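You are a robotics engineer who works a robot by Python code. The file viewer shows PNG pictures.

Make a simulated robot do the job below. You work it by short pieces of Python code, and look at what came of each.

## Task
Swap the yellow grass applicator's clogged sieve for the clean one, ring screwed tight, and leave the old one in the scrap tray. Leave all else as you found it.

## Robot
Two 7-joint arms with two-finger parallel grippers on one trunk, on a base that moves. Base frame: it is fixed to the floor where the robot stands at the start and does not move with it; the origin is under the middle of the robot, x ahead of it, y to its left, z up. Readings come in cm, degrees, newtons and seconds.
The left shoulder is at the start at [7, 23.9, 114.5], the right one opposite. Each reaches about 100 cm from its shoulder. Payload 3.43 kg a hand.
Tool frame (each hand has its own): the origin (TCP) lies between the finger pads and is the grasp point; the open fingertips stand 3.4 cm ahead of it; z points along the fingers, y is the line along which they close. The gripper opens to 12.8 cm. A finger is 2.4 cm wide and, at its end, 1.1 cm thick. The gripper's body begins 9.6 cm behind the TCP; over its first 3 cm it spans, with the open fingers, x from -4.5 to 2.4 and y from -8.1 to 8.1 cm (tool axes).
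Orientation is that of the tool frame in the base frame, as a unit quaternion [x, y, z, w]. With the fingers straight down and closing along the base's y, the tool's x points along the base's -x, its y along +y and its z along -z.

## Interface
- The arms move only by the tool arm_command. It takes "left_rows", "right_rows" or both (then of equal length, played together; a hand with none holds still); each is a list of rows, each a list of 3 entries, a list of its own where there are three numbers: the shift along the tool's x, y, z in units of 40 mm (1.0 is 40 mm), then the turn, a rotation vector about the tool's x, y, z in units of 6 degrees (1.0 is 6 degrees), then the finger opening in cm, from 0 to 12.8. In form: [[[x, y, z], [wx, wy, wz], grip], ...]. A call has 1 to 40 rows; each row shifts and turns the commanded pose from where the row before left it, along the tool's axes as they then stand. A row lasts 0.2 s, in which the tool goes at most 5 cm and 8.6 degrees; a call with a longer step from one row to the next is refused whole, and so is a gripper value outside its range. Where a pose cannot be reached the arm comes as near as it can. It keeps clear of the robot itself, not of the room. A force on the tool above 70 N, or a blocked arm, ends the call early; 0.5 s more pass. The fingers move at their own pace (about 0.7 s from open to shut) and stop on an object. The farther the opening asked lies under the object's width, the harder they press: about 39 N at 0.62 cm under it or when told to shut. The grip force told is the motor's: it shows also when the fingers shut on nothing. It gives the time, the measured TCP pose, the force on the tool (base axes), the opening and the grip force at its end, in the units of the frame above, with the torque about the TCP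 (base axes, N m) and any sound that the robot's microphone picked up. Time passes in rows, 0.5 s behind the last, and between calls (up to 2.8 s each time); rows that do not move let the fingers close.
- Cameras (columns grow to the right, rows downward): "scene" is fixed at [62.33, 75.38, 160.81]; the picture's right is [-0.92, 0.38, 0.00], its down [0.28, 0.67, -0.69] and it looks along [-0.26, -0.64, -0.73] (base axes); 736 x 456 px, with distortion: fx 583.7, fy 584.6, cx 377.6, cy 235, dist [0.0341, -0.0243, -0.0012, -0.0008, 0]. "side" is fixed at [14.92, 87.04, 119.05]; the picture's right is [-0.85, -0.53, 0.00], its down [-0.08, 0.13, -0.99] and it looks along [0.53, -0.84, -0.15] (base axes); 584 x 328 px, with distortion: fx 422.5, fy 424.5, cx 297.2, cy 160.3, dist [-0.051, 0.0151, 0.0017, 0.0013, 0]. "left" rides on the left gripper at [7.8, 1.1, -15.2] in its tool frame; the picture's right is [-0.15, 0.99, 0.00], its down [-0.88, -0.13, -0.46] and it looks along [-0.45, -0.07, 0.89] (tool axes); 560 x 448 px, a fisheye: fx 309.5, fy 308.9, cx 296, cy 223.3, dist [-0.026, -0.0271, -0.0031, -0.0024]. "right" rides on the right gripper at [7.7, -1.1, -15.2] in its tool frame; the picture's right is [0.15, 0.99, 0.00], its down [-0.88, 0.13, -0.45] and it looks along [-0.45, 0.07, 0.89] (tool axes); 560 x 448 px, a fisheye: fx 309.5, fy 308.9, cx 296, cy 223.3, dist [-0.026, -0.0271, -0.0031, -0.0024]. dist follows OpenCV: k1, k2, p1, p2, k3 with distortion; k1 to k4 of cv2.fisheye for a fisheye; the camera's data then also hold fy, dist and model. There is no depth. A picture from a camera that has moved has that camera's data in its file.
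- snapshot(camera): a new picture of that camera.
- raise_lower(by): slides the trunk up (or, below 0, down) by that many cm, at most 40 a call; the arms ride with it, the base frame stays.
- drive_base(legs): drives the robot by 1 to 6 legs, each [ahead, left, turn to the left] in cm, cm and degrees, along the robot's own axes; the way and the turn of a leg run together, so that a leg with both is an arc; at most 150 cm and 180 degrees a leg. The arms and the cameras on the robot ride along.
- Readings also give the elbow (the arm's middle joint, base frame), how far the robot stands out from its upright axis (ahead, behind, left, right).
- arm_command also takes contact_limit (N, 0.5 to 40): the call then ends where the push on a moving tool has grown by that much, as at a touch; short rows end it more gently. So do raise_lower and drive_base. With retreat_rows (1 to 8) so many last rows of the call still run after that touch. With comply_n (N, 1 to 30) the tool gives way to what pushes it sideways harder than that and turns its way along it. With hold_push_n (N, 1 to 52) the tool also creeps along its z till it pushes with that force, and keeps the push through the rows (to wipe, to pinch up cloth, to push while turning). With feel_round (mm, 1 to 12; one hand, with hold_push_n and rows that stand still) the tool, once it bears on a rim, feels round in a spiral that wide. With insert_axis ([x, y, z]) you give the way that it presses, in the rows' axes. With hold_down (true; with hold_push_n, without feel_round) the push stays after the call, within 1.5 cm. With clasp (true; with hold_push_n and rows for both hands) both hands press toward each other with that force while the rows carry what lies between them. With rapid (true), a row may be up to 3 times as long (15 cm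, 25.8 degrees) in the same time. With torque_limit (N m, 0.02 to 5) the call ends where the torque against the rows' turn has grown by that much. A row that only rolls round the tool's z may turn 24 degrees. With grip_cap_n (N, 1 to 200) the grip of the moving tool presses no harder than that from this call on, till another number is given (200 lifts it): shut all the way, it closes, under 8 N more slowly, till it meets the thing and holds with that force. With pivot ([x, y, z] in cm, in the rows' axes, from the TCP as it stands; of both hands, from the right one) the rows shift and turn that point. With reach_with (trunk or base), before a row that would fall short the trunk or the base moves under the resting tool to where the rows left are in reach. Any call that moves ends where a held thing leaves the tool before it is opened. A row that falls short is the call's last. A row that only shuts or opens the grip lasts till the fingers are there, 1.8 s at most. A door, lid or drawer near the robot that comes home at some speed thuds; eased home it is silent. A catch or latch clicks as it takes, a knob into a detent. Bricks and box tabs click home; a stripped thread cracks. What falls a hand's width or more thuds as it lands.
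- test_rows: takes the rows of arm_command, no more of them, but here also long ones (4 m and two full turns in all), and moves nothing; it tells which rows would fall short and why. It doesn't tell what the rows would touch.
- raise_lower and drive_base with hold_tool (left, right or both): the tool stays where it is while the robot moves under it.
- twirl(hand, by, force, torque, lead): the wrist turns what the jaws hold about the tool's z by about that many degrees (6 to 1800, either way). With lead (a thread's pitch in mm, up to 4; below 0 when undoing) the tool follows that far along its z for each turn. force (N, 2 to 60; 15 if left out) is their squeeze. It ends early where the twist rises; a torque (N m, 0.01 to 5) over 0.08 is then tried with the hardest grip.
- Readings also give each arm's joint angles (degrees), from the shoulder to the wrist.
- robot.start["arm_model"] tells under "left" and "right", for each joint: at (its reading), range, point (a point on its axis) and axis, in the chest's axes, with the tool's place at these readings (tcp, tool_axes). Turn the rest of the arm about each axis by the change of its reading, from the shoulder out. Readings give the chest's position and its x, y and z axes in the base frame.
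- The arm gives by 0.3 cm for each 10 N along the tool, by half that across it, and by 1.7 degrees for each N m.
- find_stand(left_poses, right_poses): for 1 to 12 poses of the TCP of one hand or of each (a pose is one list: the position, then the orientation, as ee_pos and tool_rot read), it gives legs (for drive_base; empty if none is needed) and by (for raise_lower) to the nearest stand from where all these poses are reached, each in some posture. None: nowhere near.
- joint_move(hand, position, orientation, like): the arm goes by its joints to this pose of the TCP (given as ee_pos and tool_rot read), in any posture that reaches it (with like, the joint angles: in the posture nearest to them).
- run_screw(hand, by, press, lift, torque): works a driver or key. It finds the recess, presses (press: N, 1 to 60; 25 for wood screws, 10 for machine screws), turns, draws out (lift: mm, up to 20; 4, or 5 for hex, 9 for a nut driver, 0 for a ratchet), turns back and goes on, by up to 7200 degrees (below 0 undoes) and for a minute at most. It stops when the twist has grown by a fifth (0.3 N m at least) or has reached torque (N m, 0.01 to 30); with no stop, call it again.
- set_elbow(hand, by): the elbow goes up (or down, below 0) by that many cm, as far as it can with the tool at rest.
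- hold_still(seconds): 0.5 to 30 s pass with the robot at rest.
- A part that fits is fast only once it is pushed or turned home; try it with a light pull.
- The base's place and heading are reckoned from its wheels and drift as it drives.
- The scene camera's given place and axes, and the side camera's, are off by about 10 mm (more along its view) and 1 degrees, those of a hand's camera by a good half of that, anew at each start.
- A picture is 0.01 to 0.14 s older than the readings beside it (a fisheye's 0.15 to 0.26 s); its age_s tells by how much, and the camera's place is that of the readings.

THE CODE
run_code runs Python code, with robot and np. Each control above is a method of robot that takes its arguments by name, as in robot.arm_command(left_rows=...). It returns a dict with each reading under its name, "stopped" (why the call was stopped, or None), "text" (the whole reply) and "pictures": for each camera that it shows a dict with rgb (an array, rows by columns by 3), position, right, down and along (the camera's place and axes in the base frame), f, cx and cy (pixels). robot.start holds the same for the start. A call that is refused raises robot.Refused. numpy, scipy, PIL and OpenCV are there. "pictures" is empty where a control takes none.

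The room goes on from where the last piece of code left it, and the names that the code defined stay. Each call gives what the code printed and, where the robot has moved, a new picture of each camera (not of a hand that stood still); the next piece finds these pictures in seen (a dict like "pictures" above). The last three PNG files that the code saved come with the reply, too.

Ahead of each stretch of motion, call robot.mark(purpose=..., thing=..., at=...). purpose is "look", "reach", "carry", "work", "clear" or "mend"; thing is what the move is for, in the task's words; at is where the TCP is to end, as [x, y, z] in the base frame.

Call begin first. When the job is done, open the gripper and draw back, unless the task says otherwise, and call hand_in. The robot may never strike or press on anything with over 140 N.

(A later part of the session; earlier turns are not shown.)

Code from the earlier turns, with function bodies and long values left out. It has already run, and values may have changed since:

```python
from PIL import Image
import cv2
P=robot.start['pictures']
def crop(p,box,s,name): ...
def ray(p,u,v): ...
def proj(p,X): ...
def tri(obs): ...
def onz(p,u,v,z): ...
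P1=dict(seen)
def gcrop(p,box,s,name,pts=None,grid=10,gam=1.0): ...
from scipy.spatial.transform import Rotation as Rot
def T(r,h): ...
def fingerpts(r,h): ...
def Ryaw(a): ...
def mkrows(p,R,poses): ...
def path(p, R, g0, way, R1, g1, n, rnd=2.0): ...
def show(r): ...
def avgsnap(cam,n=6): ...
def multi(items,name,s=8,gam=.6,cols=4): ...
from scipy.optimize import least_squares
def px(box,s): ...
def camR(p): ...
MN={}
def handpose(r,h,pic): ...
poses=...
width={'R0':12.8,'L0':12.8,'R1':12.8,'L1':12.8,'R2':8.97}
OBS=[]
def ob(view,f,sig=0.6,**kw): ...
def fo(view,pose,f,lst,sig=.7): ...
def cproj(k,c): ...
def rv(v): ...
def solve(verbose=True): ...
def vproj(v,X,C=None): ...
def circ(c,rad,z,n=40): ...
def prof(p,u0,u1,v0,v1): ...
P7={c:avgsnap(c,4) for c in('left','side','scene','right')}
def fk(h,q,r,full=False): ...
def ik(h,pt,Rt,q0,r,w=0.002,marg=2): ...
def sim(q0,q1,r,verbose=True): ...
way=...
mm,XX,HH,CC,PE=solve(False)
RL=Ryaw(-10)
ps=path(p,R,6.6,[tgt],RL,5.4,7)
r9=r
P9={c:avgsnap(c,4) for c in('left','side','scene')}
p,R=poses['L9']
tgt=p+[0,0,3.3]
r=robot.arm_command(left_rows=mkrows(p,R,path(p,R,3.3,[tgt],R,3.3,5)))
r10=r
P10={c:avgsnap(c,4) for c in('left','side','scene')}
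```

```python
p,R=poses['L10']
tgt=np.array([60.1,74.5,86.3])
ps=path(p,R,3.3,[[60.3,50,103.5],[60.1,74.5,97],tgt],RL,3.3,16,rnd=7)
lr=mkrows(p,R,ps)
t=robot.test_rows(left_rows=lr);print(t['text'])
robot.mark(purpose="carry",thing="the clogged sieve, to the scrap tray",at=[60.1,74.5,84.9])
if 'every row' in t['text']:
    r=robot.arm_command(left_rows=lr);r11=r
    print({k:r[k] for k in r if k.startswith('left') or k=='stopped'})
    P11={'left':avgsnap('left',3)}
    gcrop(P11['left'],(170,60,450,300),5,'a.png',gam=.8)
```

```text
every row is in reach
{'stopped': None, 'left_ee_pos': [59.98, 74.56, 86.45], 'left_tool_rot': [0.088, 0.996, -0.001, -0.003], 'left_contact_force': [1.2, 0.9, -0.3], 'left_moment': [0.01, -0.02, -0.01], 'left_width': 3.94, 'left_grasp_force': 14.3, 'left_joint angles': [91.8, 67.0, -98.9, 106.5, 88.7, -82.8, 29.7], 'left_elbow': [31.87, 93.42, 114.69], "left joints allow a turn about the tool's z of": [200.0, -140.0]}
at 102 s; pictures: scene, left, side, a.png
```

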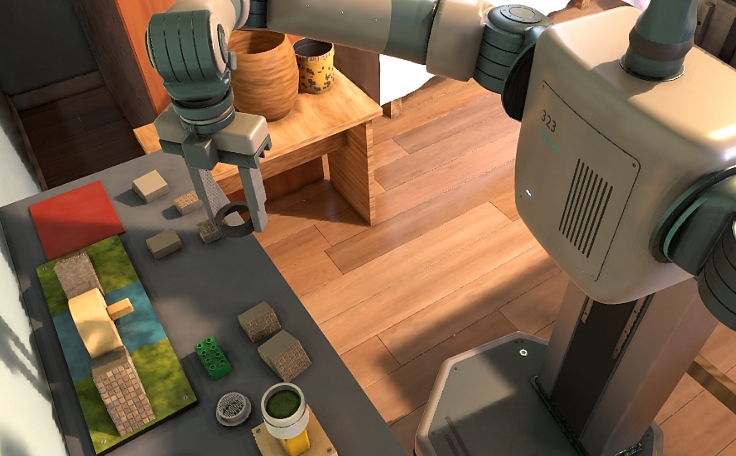

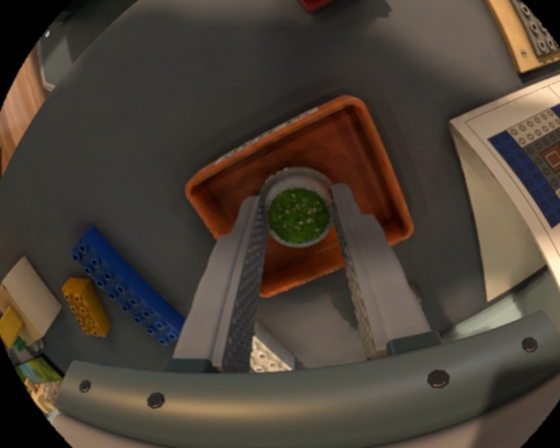

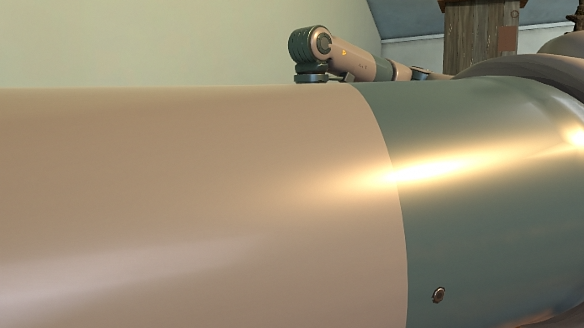

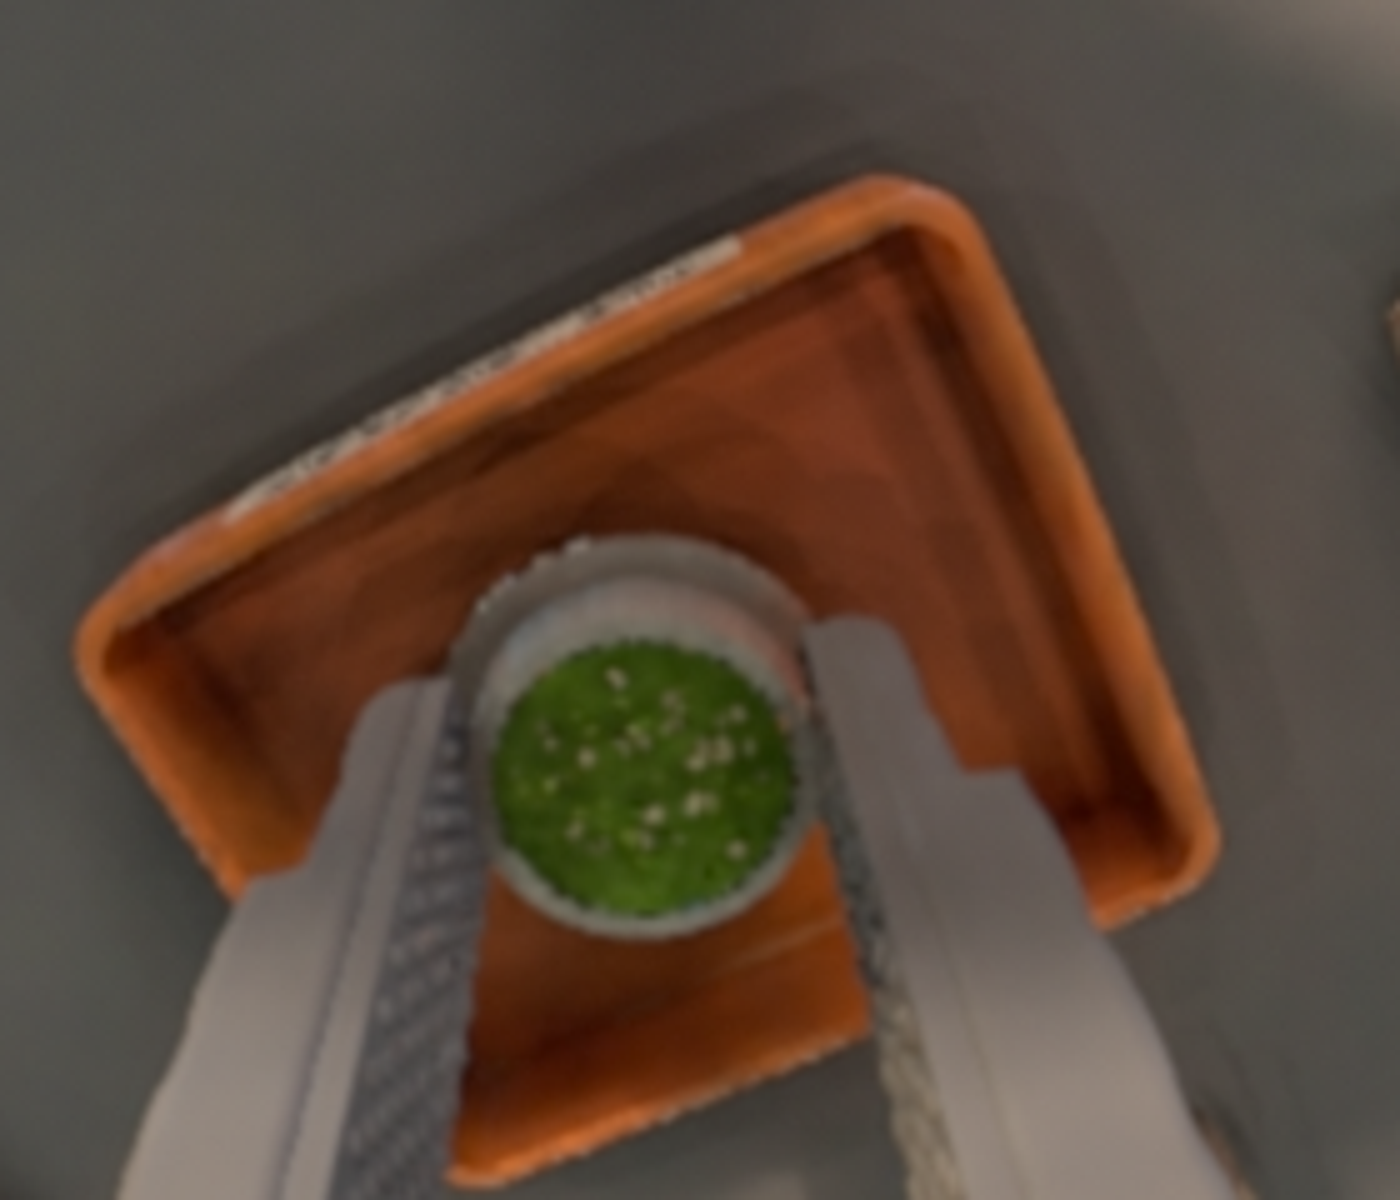

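```python
def rect(v,pic,o,ex,ez,W=480,H=150):
    g=np.array([[o+ex*(i/W)+ez*(1-j/H) for i in range(0,W,3)] for j in range(0,H,3)])
    uv=vproj(v,g.reshape(-1,3)).reshape(g.shape[0],g.shape[1],2).astype(np.float32)
    uv=cv2.resize(uv,(W,H))
    a=cv2.remap(np.asarray(pic['rgb']).astype(np.float32),uv[...,0],uv[...,1],cv2.INTER_CUBIC)
    return (a/a.max()*255).clip(0,255).astype(np.uint8)
a=XX['t2'].copy();b=XX['t1'].copy();a[2]=b[2]=79.6
ims=[rect(v,pc,a,b-a,np.array([0,0,3.8])) for v,pc in(('L1',P1['left']),('R0',P['right']),('R1',P1['right']),('L7',P7['left']))]
Image.fromarray(np.vstack(ims)).save('a.png')
gcrop(P1['left'],(340,40,560,360),4,'b.png',gam=.9)
```

```text
at 102 s; pictures: a.png, b.png
```

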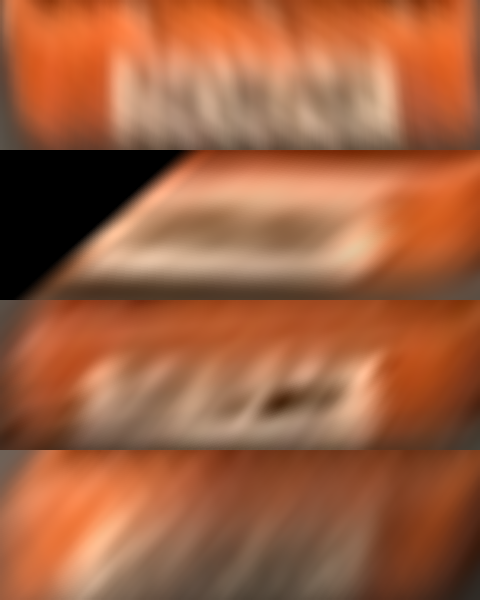

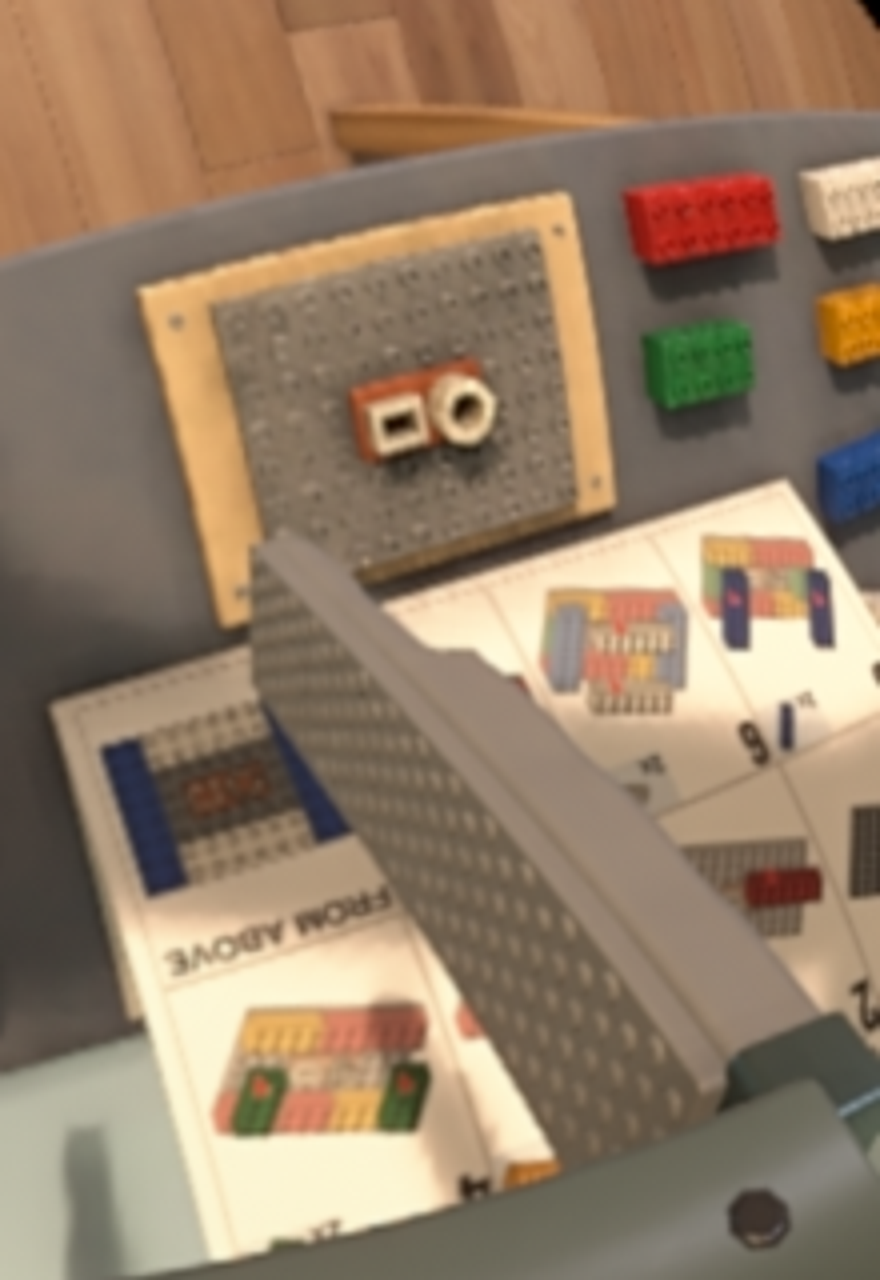

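```python
robot.mark(purpose="carry",thing="the clogged sieve, into the scrap tray",at=[60.0,74.5,84.9])
rows=[[[0,0,.4/4],[0,0,0],3.3]]*2+[[[0,0,.15/4],[0,0,0],3.3]]*10
r=robot.arm_command(left_rows=rows,contact_limit=3);r12=r
print({k:r[k] for k in r if k.startswith('left') or k=='stopped'})
```

```text
{'stopped': "stopped in row 6 (left hand): the force on the tool changed by as much as was asked; the commanded pose now lies on the row's line, as far along as the tool got", 'left_ee_pos': [59.81, 74.35, 85.24], 'left_tool_rot': [0.088, 0.996, -0.001, -0.003], 'left_contact_force': [0.8, -1.0, 0.1], 'left_moment': [0.02, 0.02, 0.01], 'left_width': 3.94, 'left_grasp_force': 13.4, 'left_joint angles': [90.4, 66.8, -99.1, 106.4, 87.8, -81.6, 29.9], 'left_elbow': [31.99, 92.96, 114.25], "left joints allow a turn about the tool's z of": [200.0, -140.0]}
at 104 s; pictures: scene, left, side
```

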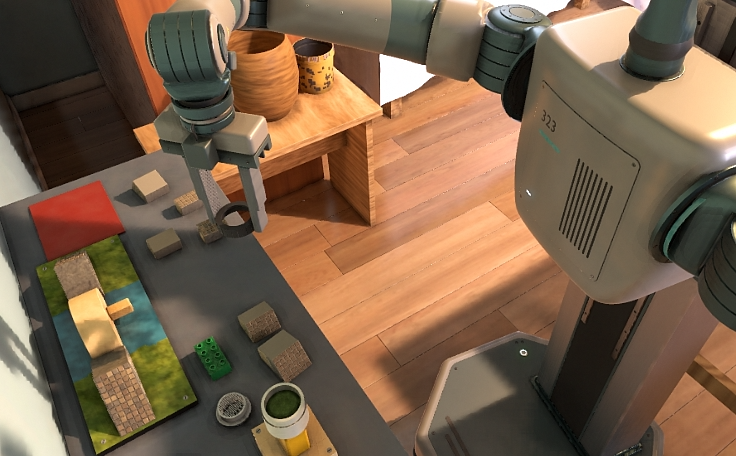

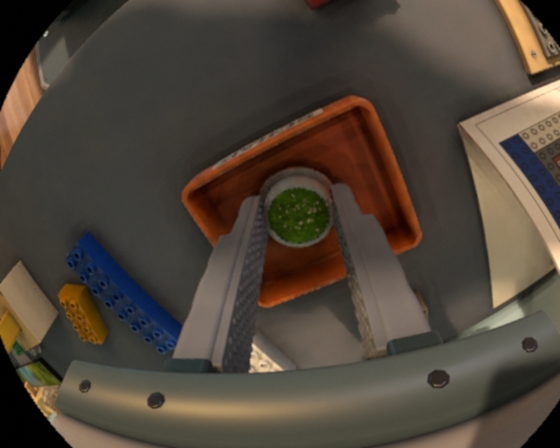

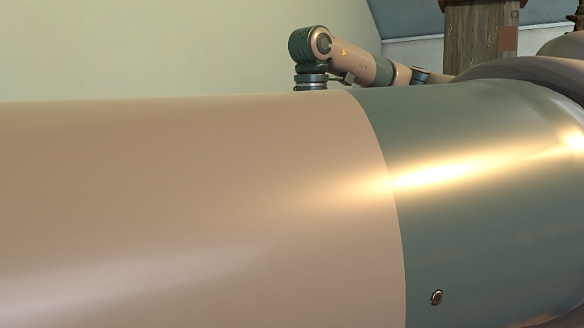

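```python
p,R=T(r12,'left')
a=[(p,R,5.4),(p,R,5.4)]
tgt=np.array([67.1,28.3,90.0])
ps=path(p,R,5.4,[[59.9,74.3,101],[67.1,40,105],[67.1,28.3,104],tgt],RL,6.0,24,rnd=7)
print(np.array([q for q,_,_ in ps]).round(1))
k=4
lr1=mkrows(p,R,a+ps)
t=robot.test_rows(left_rows=lr1);print(t['text'])
if 'every row' in t['text']:
    robot.mark(purpose="clear",thing="the clogged sieve, left in the scrap tray",at=list(map(float,p)))
    r=robot.arm_command(left_rows=lr1[:1])
    print(r['left_width'],r['left_ee_pos'])
    robot.mark(purpose="reach",thing="the clean sieve",at=list(map(float,tgt)))
    r=robot.arm_command(left_rows=lr1[2:]);r13=r
    print({k:r[k] for k in r if k.startswith('left') or k=='stopped'})
    P13={c:avgsnap(c,4) for c in('left','side','scene')}
    poses['L13']=handpose(r13,'left',P13['left']);width['L13']=r13['left_width']
    print(poses['L13'][0].round(2),Rot.from_matrix(poses['L13'][1]@RL.T).as_rotvec(degrees=True).round(2))
    gcrop(P13['left'],(200,70,440,290),5,'a.png',gam=.7)
```

```text
[[ 59.8  74.3  86.4]
 [ 59.8  74.3  88. ]
 [ 59.8  74.3  90.1]
 [ 59.9  74.3  92.6]
 [ 59.9  74.2  95.4]
 [ 60.1  73.3  98.4]
 [ 60.6  71.  100.7]
 [ 61.3  67.6 101.8]
 [ 62.1  63.9 102.2]
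 [ 62.9  60.1 102.7]
 [ 63.7  56.1 103.1]
 [ 64.5  52.2 103.6]
 [ 65.4  48.2 104. ]
 [ 66.2  44.3 104.5]
 [ 66.7  40.4 104.7]
 [ 67.   36.7 104.7]
 [ 67.1  33.  104.3]
 [ 67.1  30.  102.9]
 [ 67.1  28.5 100.2]
 [ 67.1  28.3  97.4]
 [ 67.1  28.3  94.9]
 [ 67.1  28.3  92.8]
 [ 67.1  28.3  91.2]
 [ 67.1  28.3  90. ]]
every row is in reach
5.45 [59.78, 74.38, 85.2]
{'stopped': None, 'left_ee_pos': [67.55, 28.48, 89.93], 'left_tool_rot': [0.086, 0.996, -0.002, 0.003], 'left_contact_force': [-0.1, 0.4, 0.4], 'left_moment': [0.0, 0.0, 0.03], 'left_width': 5.97, 'left_grasp_force': 0.1, 'left_joint angles': [93.6, 10.9, -96.5, 85.7, 93.5, -84.1, 64.9], 'left_elbow': [54.58, 60.2, 116.86], "left joints allow a turn about the tool's z of": [230.0, -110.0]}
[67.49 28.45 89.96] [-0.17 -0.32  0.2 ]
at 110 s; pictures: scene, left, side, a.png
```

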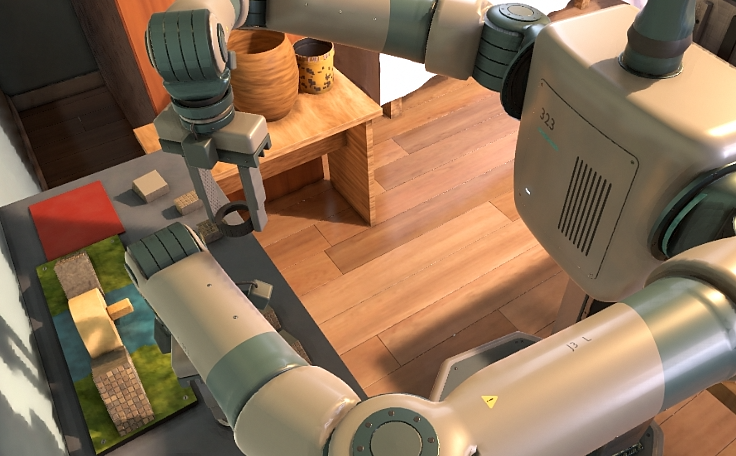

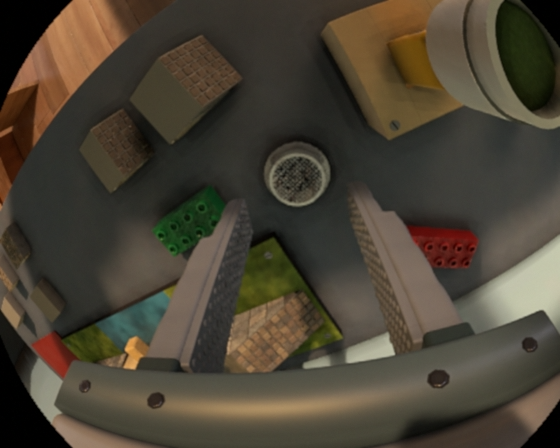

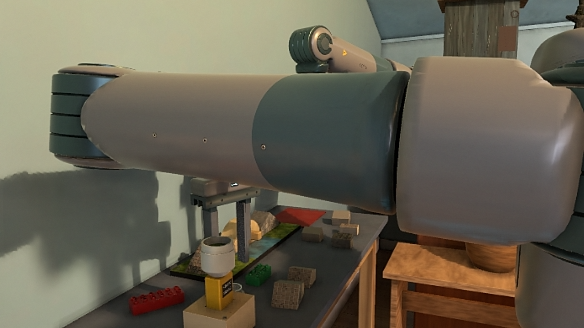

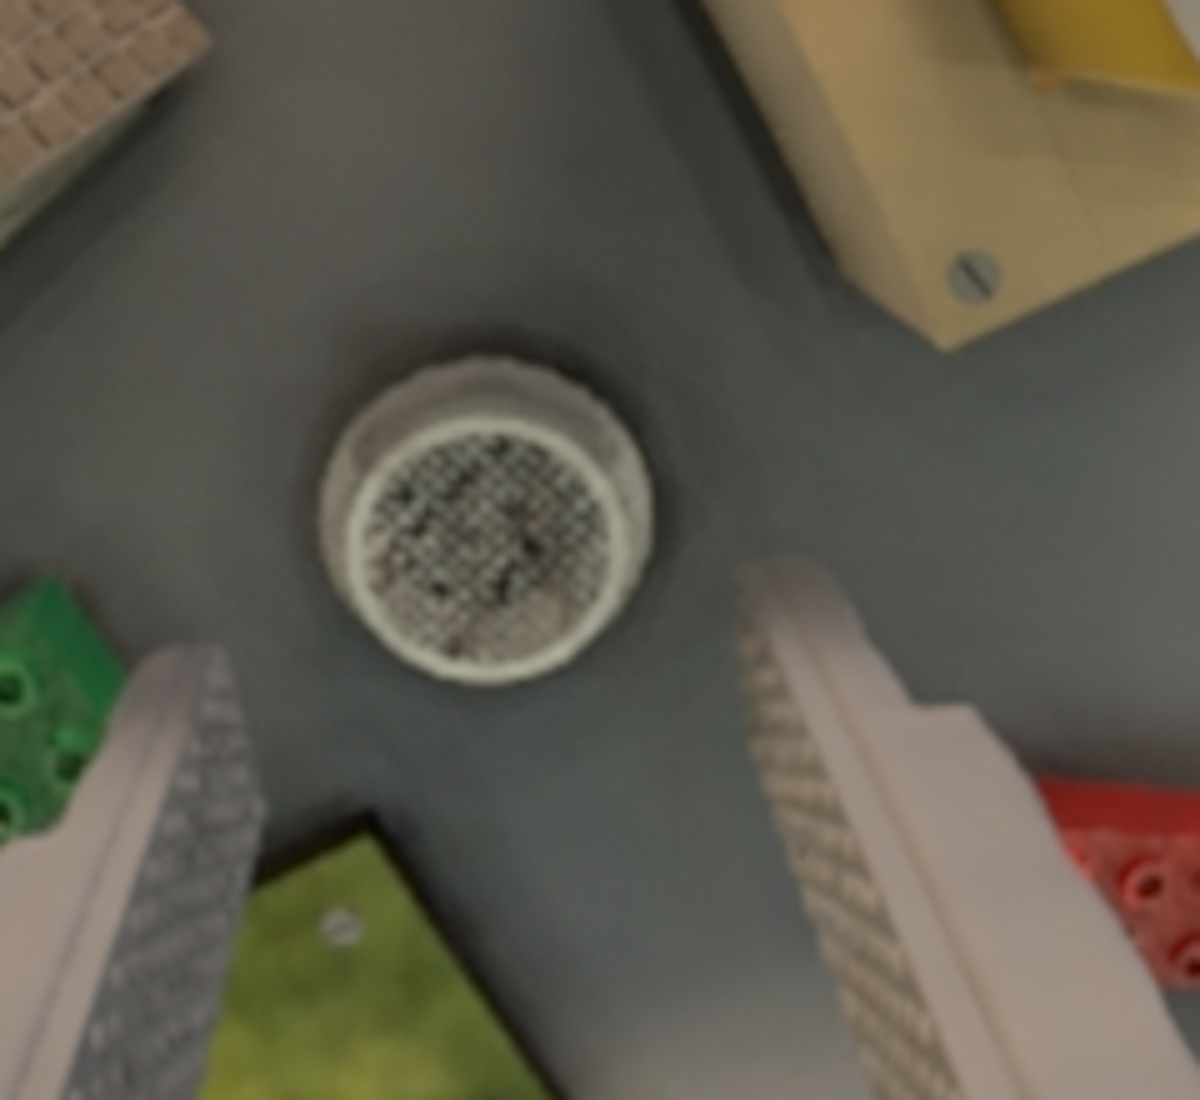

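```python
ob('L13',px((200,70),5),clean=(487,549),B=(973,278),Fbr=(946,353),C=(340,928),G=(368,832))
fo('L13','L13',px((200,70),5),[((1,1,0),(738,570)),((1,-1,0),(222,646)),((-1,-1,0),(267,808))],sig=.9)
ob('L9',px((220,110),7),A=(668,12),Ffr=(90,277),Fbl=(962,457),old3=(553,738))
ob('D',px((180,200),10),old3=(383,320),sig=1.)
fo('L9','L9',px((220,110),7),[((1,1,0),(779,528)),((1,-1,0),(283,598))],sig=.9)
ob('L10',px((220,110),7),Ffr=(137,217),Fbl=(930,383))
mm,XX,HH,CC,PE=solve(False)
for k in('old','old2','old3','clean'): print(k,XX[k].round(2))
print(mm['L'].round(2))
p,R=HH['L9'];print('L9',p.round(2),'sieve top in tool',(R.T@(XX['old3']-p)).round(2))
p,R=HH['L13'];print('L13',p.round(2))
k=XX['clean']
gcrop(P13['left'],(250,130,345,220),11,'a.png',pts=vproj('L13',np.vstack([circ(k,2.03,k[2]),circ(k,2.5,k[2]-1.35)])),gam=.7)
k=XX['old3']
gcrop(P9['left'],(245,140,355,255),9,'b.png',pts=vproj('L9',np.vstack([circ(k,2.03,k[2]),circ(k,2.5,k[2]-1.35)])),gam=.7)
gcrop(P13['side'],(170,160,290,300),7,'c.png',gam=.7)
```

```text
old [60.56 38.6  97.44]
old2 [60.44 38.63 97.51]
old3 [60.29 38.76 97.58]
clean [67.08 28.41 82.22]
[-0.15 -0.58  1.63 -0.03  0.16  0.52]
L9 [60.31 38.73 99.9 ] sieve top in tool [0.04 0.02 2.33]
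L13 [67.37 28.37 89.91]
at 110 s; pictures: a.png, b.png, c.png
```

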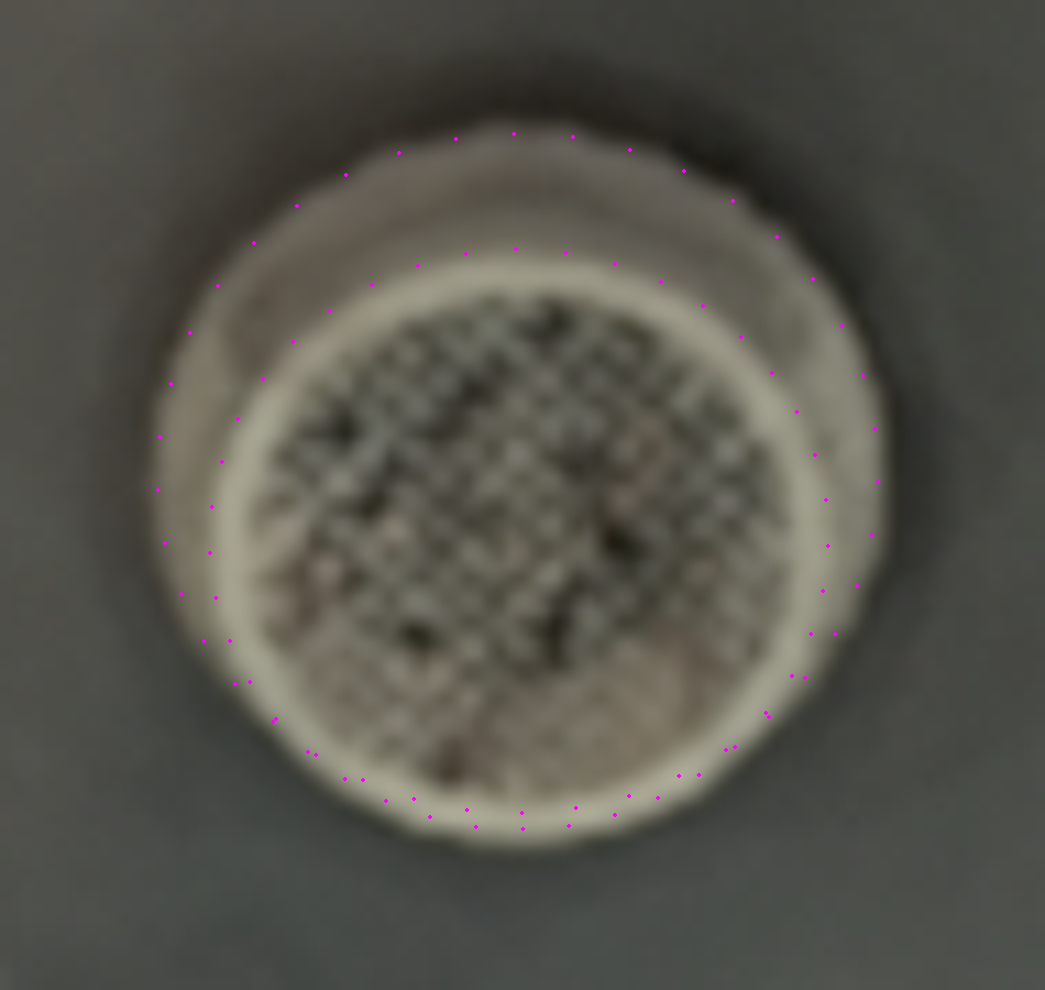

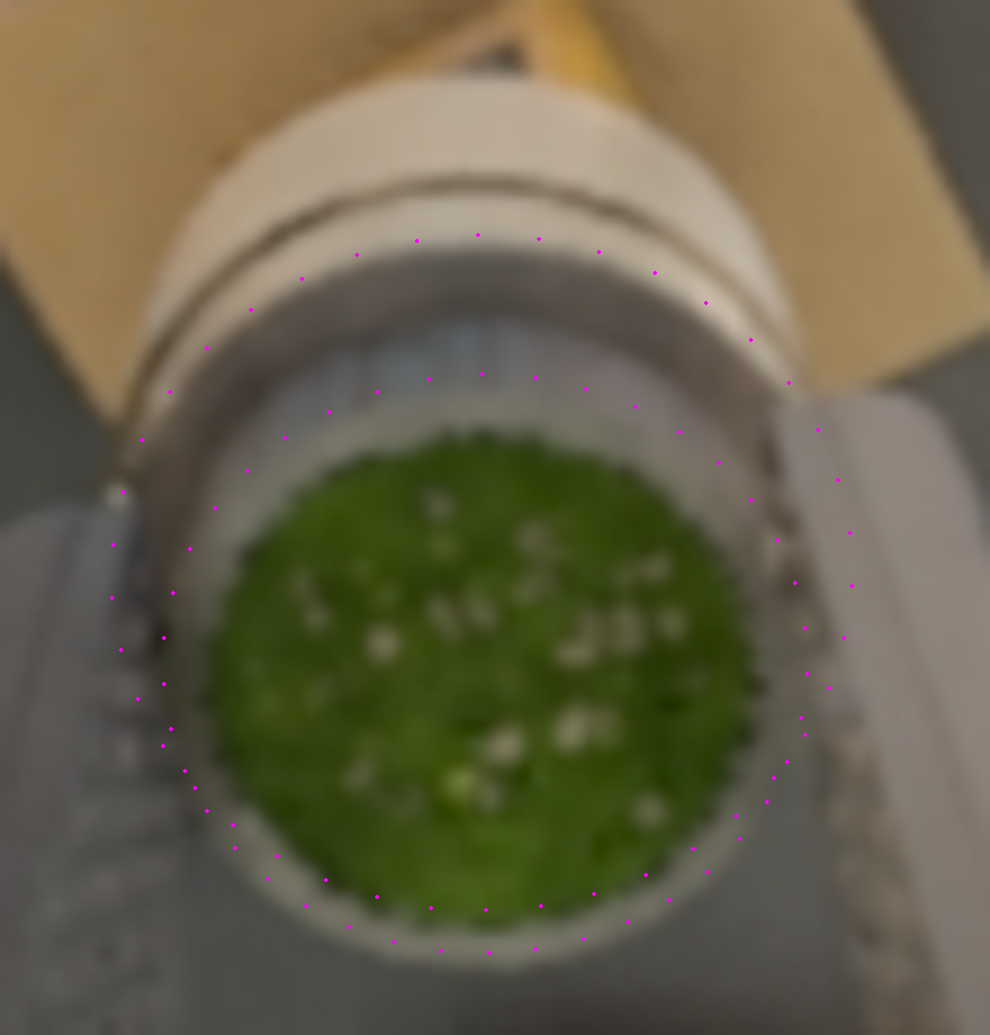

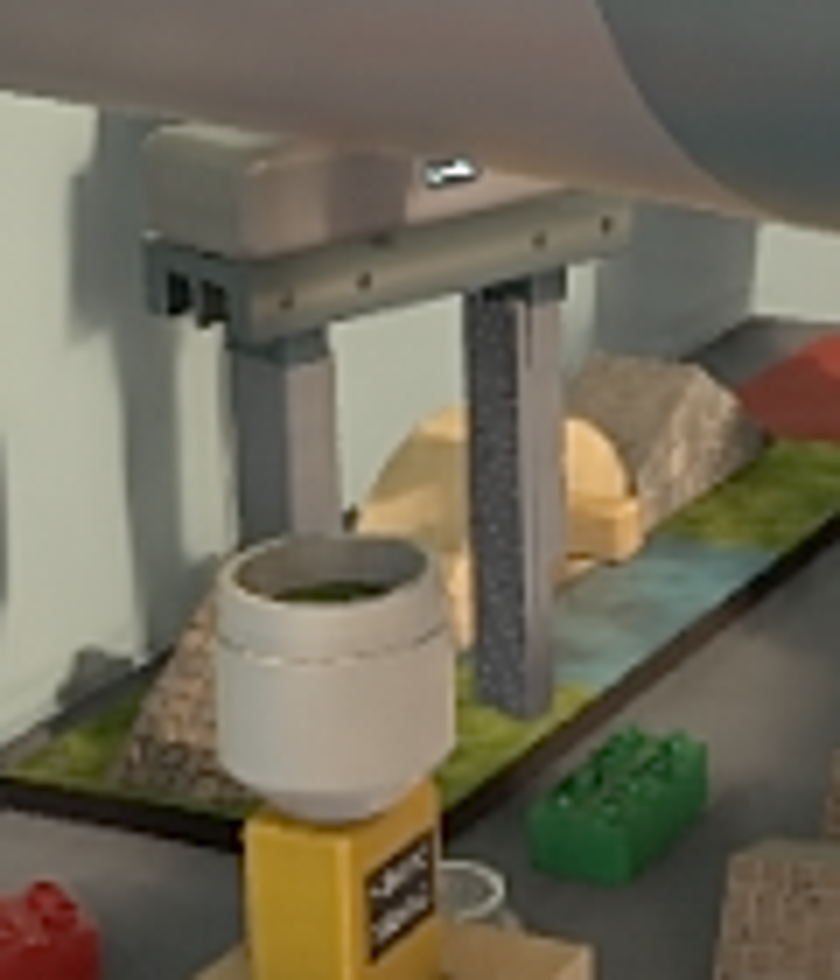

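```python
p,R=HH['L13']
tgt=np.array([67.17,28.41,84.7])
ps=path(p,R,6.0,[tgt],R,5.3,6)
robot.mark(purpose="reach",thing="the clean sieve",at=list(map(float,tgt)))
r=robot.arm_command(left_rows=mkrows(p,R,ps+[(tgt,R,5.3),(tgt,R,3.3)]),grip_cap_n=20);r14=r
print({k:r[k] for k in r if k.startswith('left') or k=='stopped'})
P14={c:avgsnap(c,4) for c in('left','side')}
poses['L14']=handpose(r14,'left',P14['left']);width['L14']=r14['left_width']
print(poses['L14'][0].round(2),Rot.from_matrix(poses['L14'][1]@RL.T).as_rotvec(degrees=True).round(2))
multi([(P11['left'],(298,205),55),(P14['left'],(298,205),55)],'a.png',s=7,gam=.7)
```

```text
{'stopped': None, 'left_ee_pos': [67.13, 28.6, 84.74], 'left_tool_rot': [0.085, 0.996, 0.0, 0.002], 'left_contact_force': [0.4, -0.3, -0.3], 'left_mean force': [0.19, 0.0, 0.07], 'left_moment': [-0.03, 0.02, -0.01], 'left_width': 3.95, 'left_grasp_force': 19.0, 'left_joint angles': [90.8, 10.5, -99.8, 85.5, 91.2, -80.4, 65.2], 'left_elbow': [54.76, 59.84, 114.15], "left joints allow a turn about the tool's z of": [230.0, -110.0]}
[67.14 28.62 84.69] [ 0.04 -0.17  0.26]
at 113 s; pictures: scene, left, side, a.png
```

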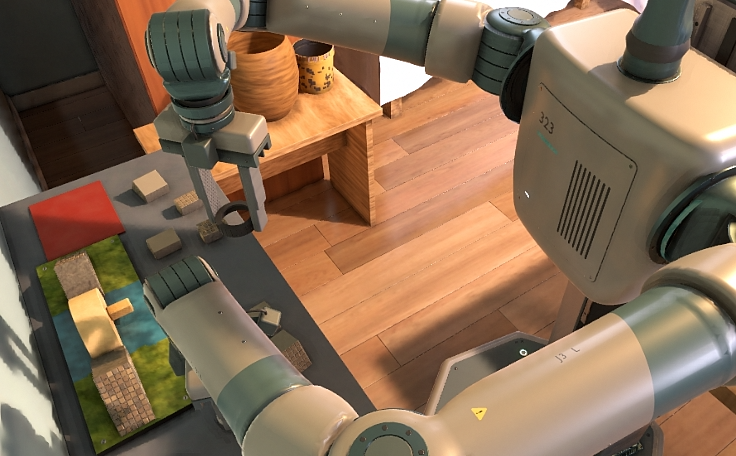

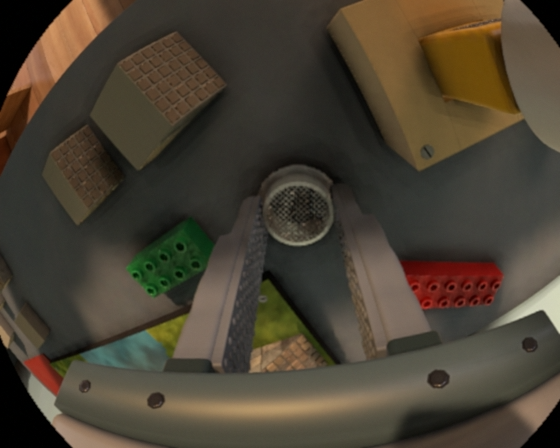

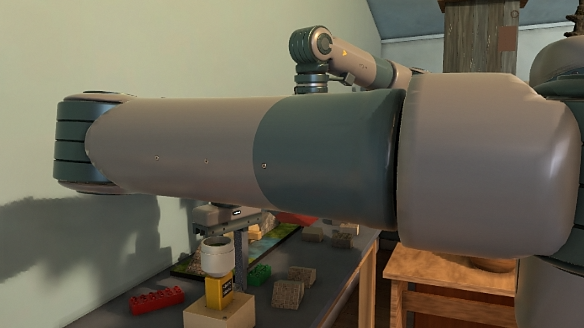

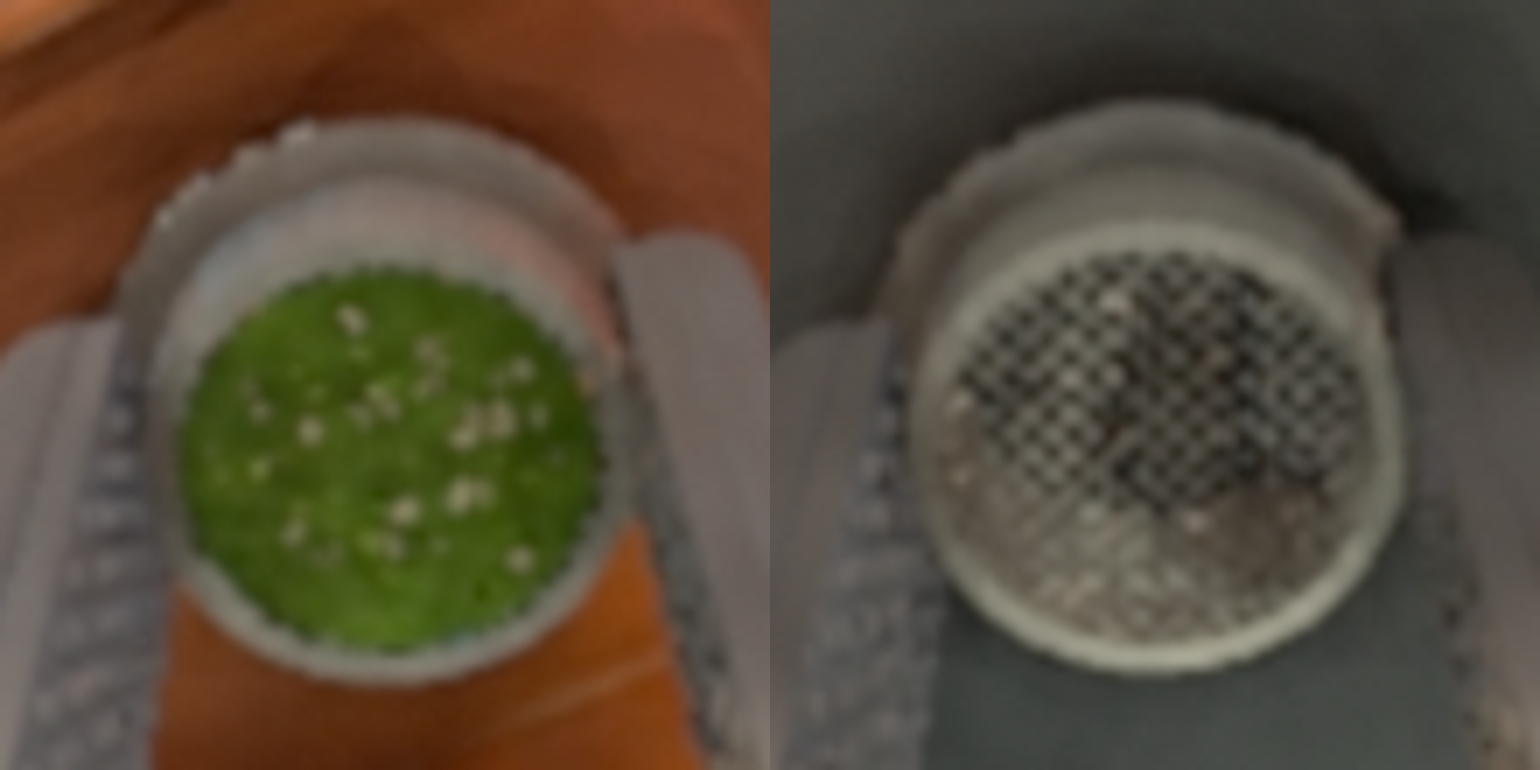

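```python
p,R=poses['L14']
tgt=np.array([60.5,38.62,101.6])
ps=path(p,R,3.3,[[67.1,28.6,104.0],[60.5,38.62,103.8],tgt],RL,3.3,15,rnd=5)
print(np.array([q for q,_,_ in ps]).round(1))
lr=mkrows(p,R,ps)
t=robot.test_rows(left_rows=lr);print(t['text'])
if 'every row' in t['text']:
    robot.mark(purpose="carry",thing="the clean sieve, to the applicator's cup",at=[60.5,38.62,99.9])
    r=robot.arm_command(left_rows=lr);r15=r
    print({k:r[k] for k in r if k.startswith('left') or k=='stopped'})
    P15={c:avgsnap(c,6) for c in('left','side','scene')}
    poses['L15']=handpose(r15,'left',P15['left']);width['L15']=r15['left_width']
    print(poses['L15'][0].round(2),Rot.from_matrix(poses['L15'][1]@RL.T).as_rotvec(degrees=True).round(2))
    multi([(P9['left'],(298,190),62),(P15['left'],(298,190),62)],'a.png',s=6,gam=.7)
    multi([(P9['side'],(218,240),40),(P15['side'],(218,240),40)],'b.png',s=9,gam=.7)
```

```text
[[ 67.1  28.6  85.6]
 [ 67.1  28.6  87. ]
 [ 67.1  28.6  88.8]
 [ 67.1  28.6  91. ]
 [ 67.1  28.6  93.5]
 [ 67.1  28.6  96.1]
 [ 67.1  28.6  98.9]
 [ 66.8  29.  101.6]
 [ 65.8  30.6 103.5]
 [ 64.3  32.8 103.9]
 [ 63.   34.8 103.9]
 [ 61.8  36.7 103.8]
 [ 60.8  38.2 103.7]
 [ 60.5  38.6 102.5]
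 [ 60.5  38.6 101.6]]
every row is in reach
{'stopped': None, 'left_ee_pos': [60.56, 38.7, 101.58], 'left_tool_rot': [0.09, 0.996, 0.001, 0.001], 'left_contact_force': [-0.4, -0.2, -0.6], 'left_moment': [-0.01, -0.02, 0.01], 'left_width': 3.95, 'left_grasp_force': 18.6, 'left_joint angles': [103.7, 26.4, -91.0, 106.0, 102.9, -91.5, 69.5], 'left_elbow': [51.01, 71.33, 123.64], "left joints allow a turn about the tool's z of": [240.0, -130.0]}
[ 60.51  38.68 101.48] [ 0.14 -0.13 -0.28]
at 116 s; pictures: scene, left, side, a.png, b.png
```

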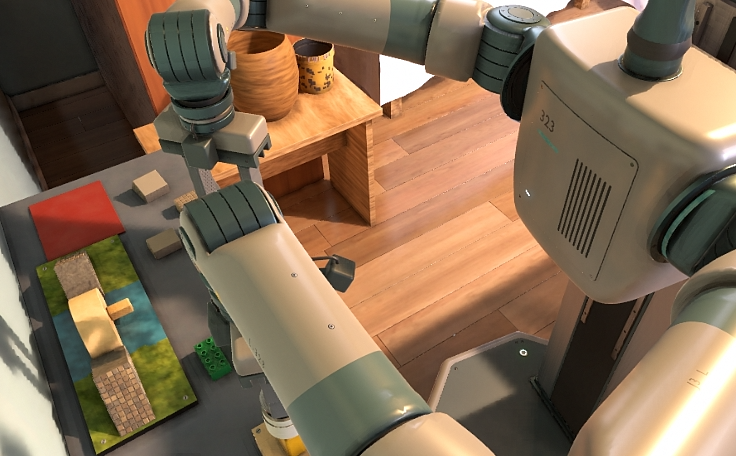

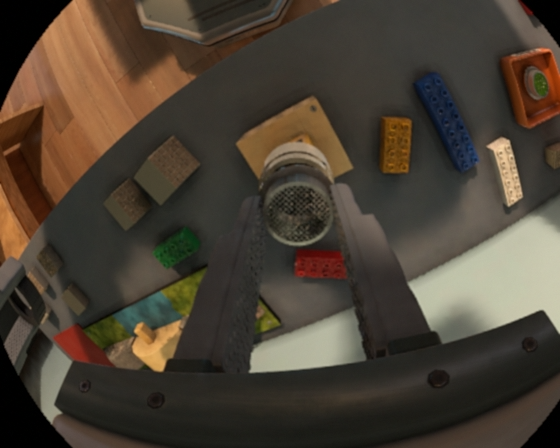

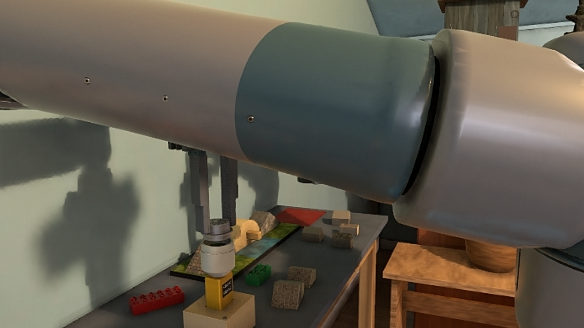

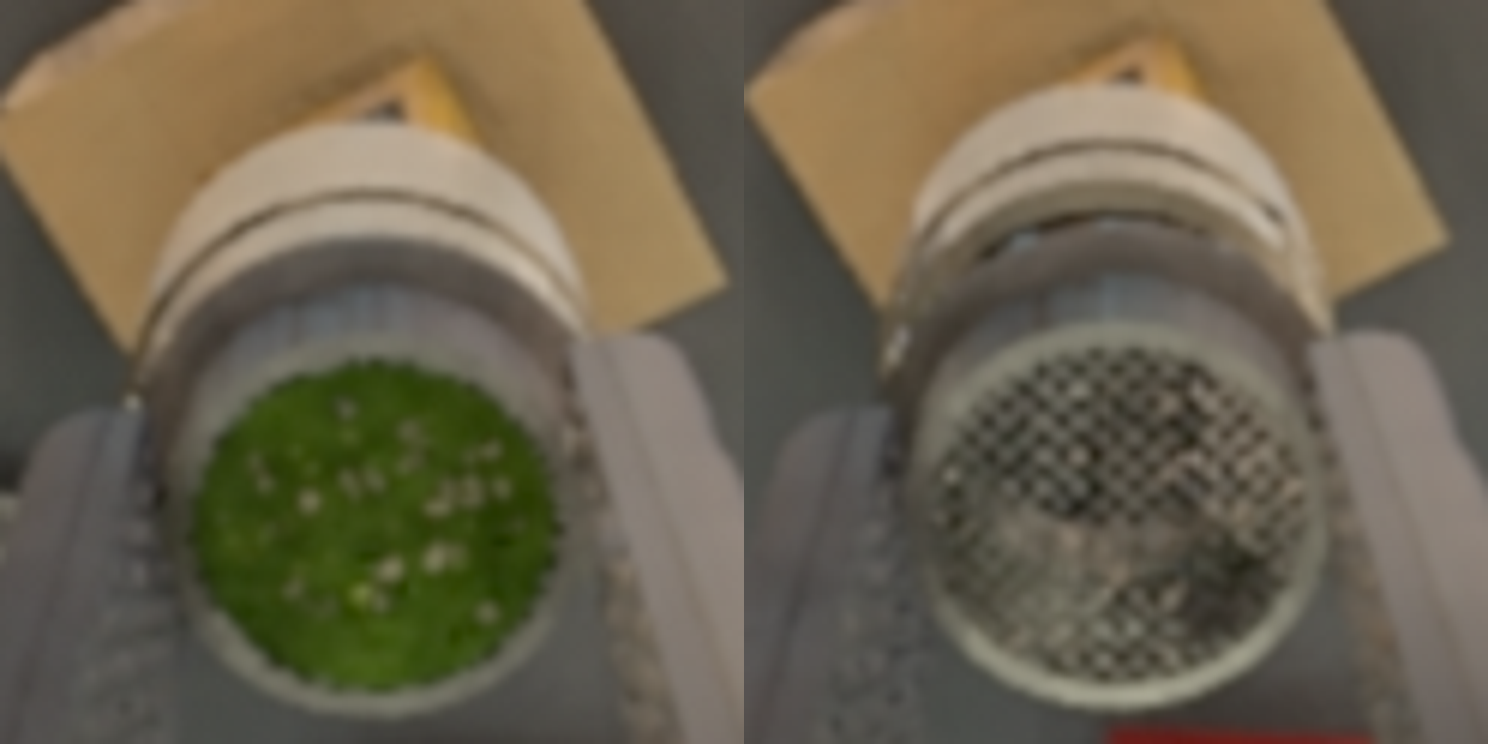

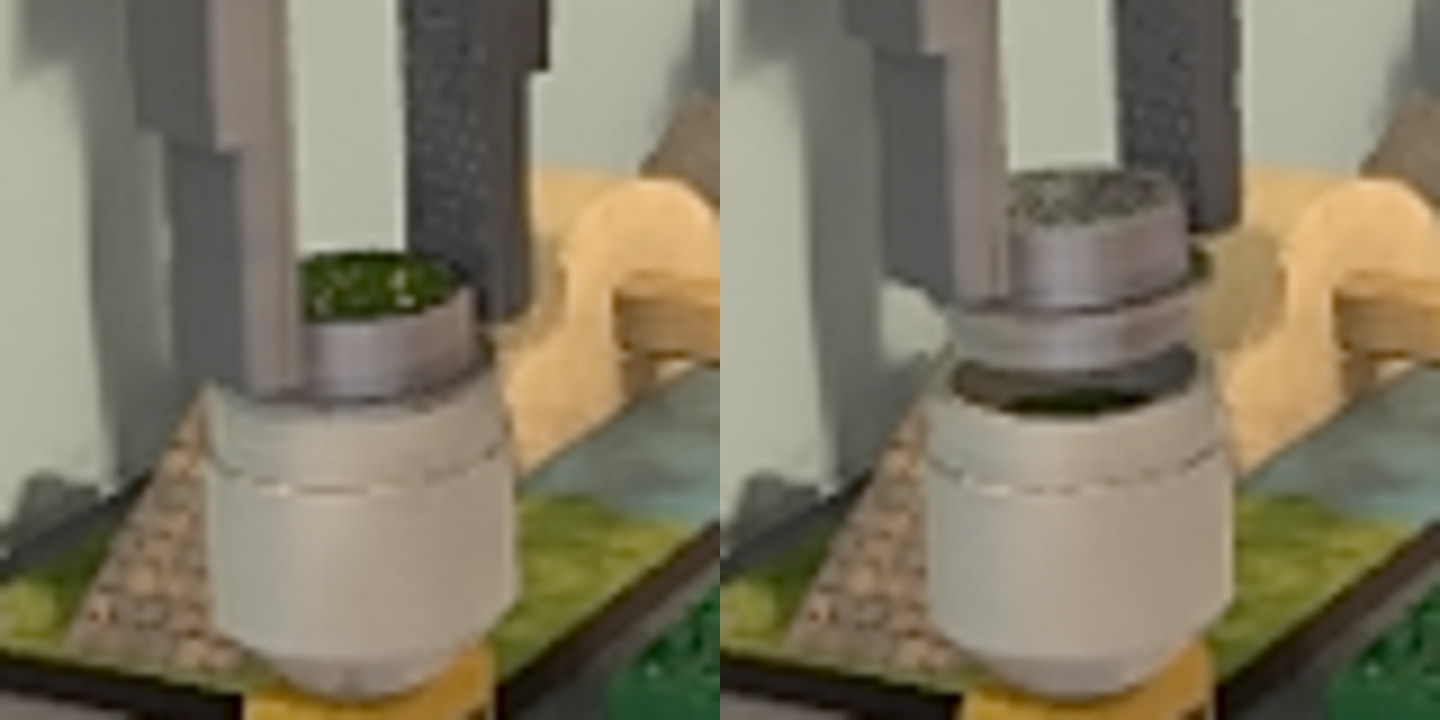

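```python
from scipy.ndimage import map_coordinates,gaussian_filter
def toolcam(h):
    t,M=MN['right' if h=='R' else 'left'];return (t+M@mm[h][:3],M@rv(mm[h][3:]))
def radial(pic,h,c,z,angs,r0,r1,mode,n=81):
    g=np.asarray(pic['rgb'],float).mean(2);C=toolcam(h);out=[]
    rs=np.linspace(r0,r1,n)
    for a in np.radians(angs):
        X=np.c_[c[0]+rs*np.cos(a),c[1]+rs*np.sin(a),np.full(n,z)]
        uv=vproj(h,X,C);v=map_coordinates(g,[uv[:,1],uv[:,0]],order=3)
        v=gaussian_filter(v,2);d=np.gradient(v)
        s={'dark':-v,'up':d,'down':-d}[mode];i=np.argmax(s[3:-3])+3
        out.append(X[i])
    return np.array(out)
def fitc(X,rad=None):
    f=lambda x:np.hypot(X[:,0]-x[0],X[:,1]-x[1])-(x[2] if rad is None else rad)
    s=least_squares(f,[0,0,2.5] if rad is None else [0,0],loss='soft_l1',f_scale=.03);return s.x.round(3),round(float(np.std(s.fun)),3)
an=np.arange(-50,51,4)
dz=poses['L15'][0][2]-poses['L9'][0][2];print(dz)
A=radial(P9['left'],'L',[0,0],5.0,an,2.3,2.9,'dark');B=radial(P15['left'],'L',[0,0],5.0+dz,an,2.35,3.1,'dark')
print('seam',fitc(A),fitc(B),fitc(A,2.62),fitc(B,2.62))
an2=np.arange(125,236,4)
A2=radial(P9['left'],'L',[0,0],2.4,an2,1.85,2.4,'down');B2=radial(P15['left'],'L',[0,0],2.4,an2,1.8,2.3,'down')
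print('rim',fitc(A2,2.03),fitc(B2,2.03))
C=toolcam('L')
gcrop(P9['left'],(240,130,360,255),8,'a.png',pts=vproj('L',np.vstack([A,A2]),C),gam=.7)
gcrop(P15['left'],(240,130,360,255),8,'b.png',pts=vproj('L',np.vstack([B,B2]),C),gam=.7)
```

```text
1.5761055488049038
seam (array([-0.051, -0.056,  2.583]), 0.004) (array([ 0.032, -0.02 ,  2.644]), 0.164) (array([-0.093, -0.057]), 0.006) (array([ 0.058, -0.023]), 0.166)
rim (array([-0.086, -0.035]), 0.013) (array([ 0.022, -0.03 ]), 0.009)
at 116 s; pictures: a.png, b.png
```

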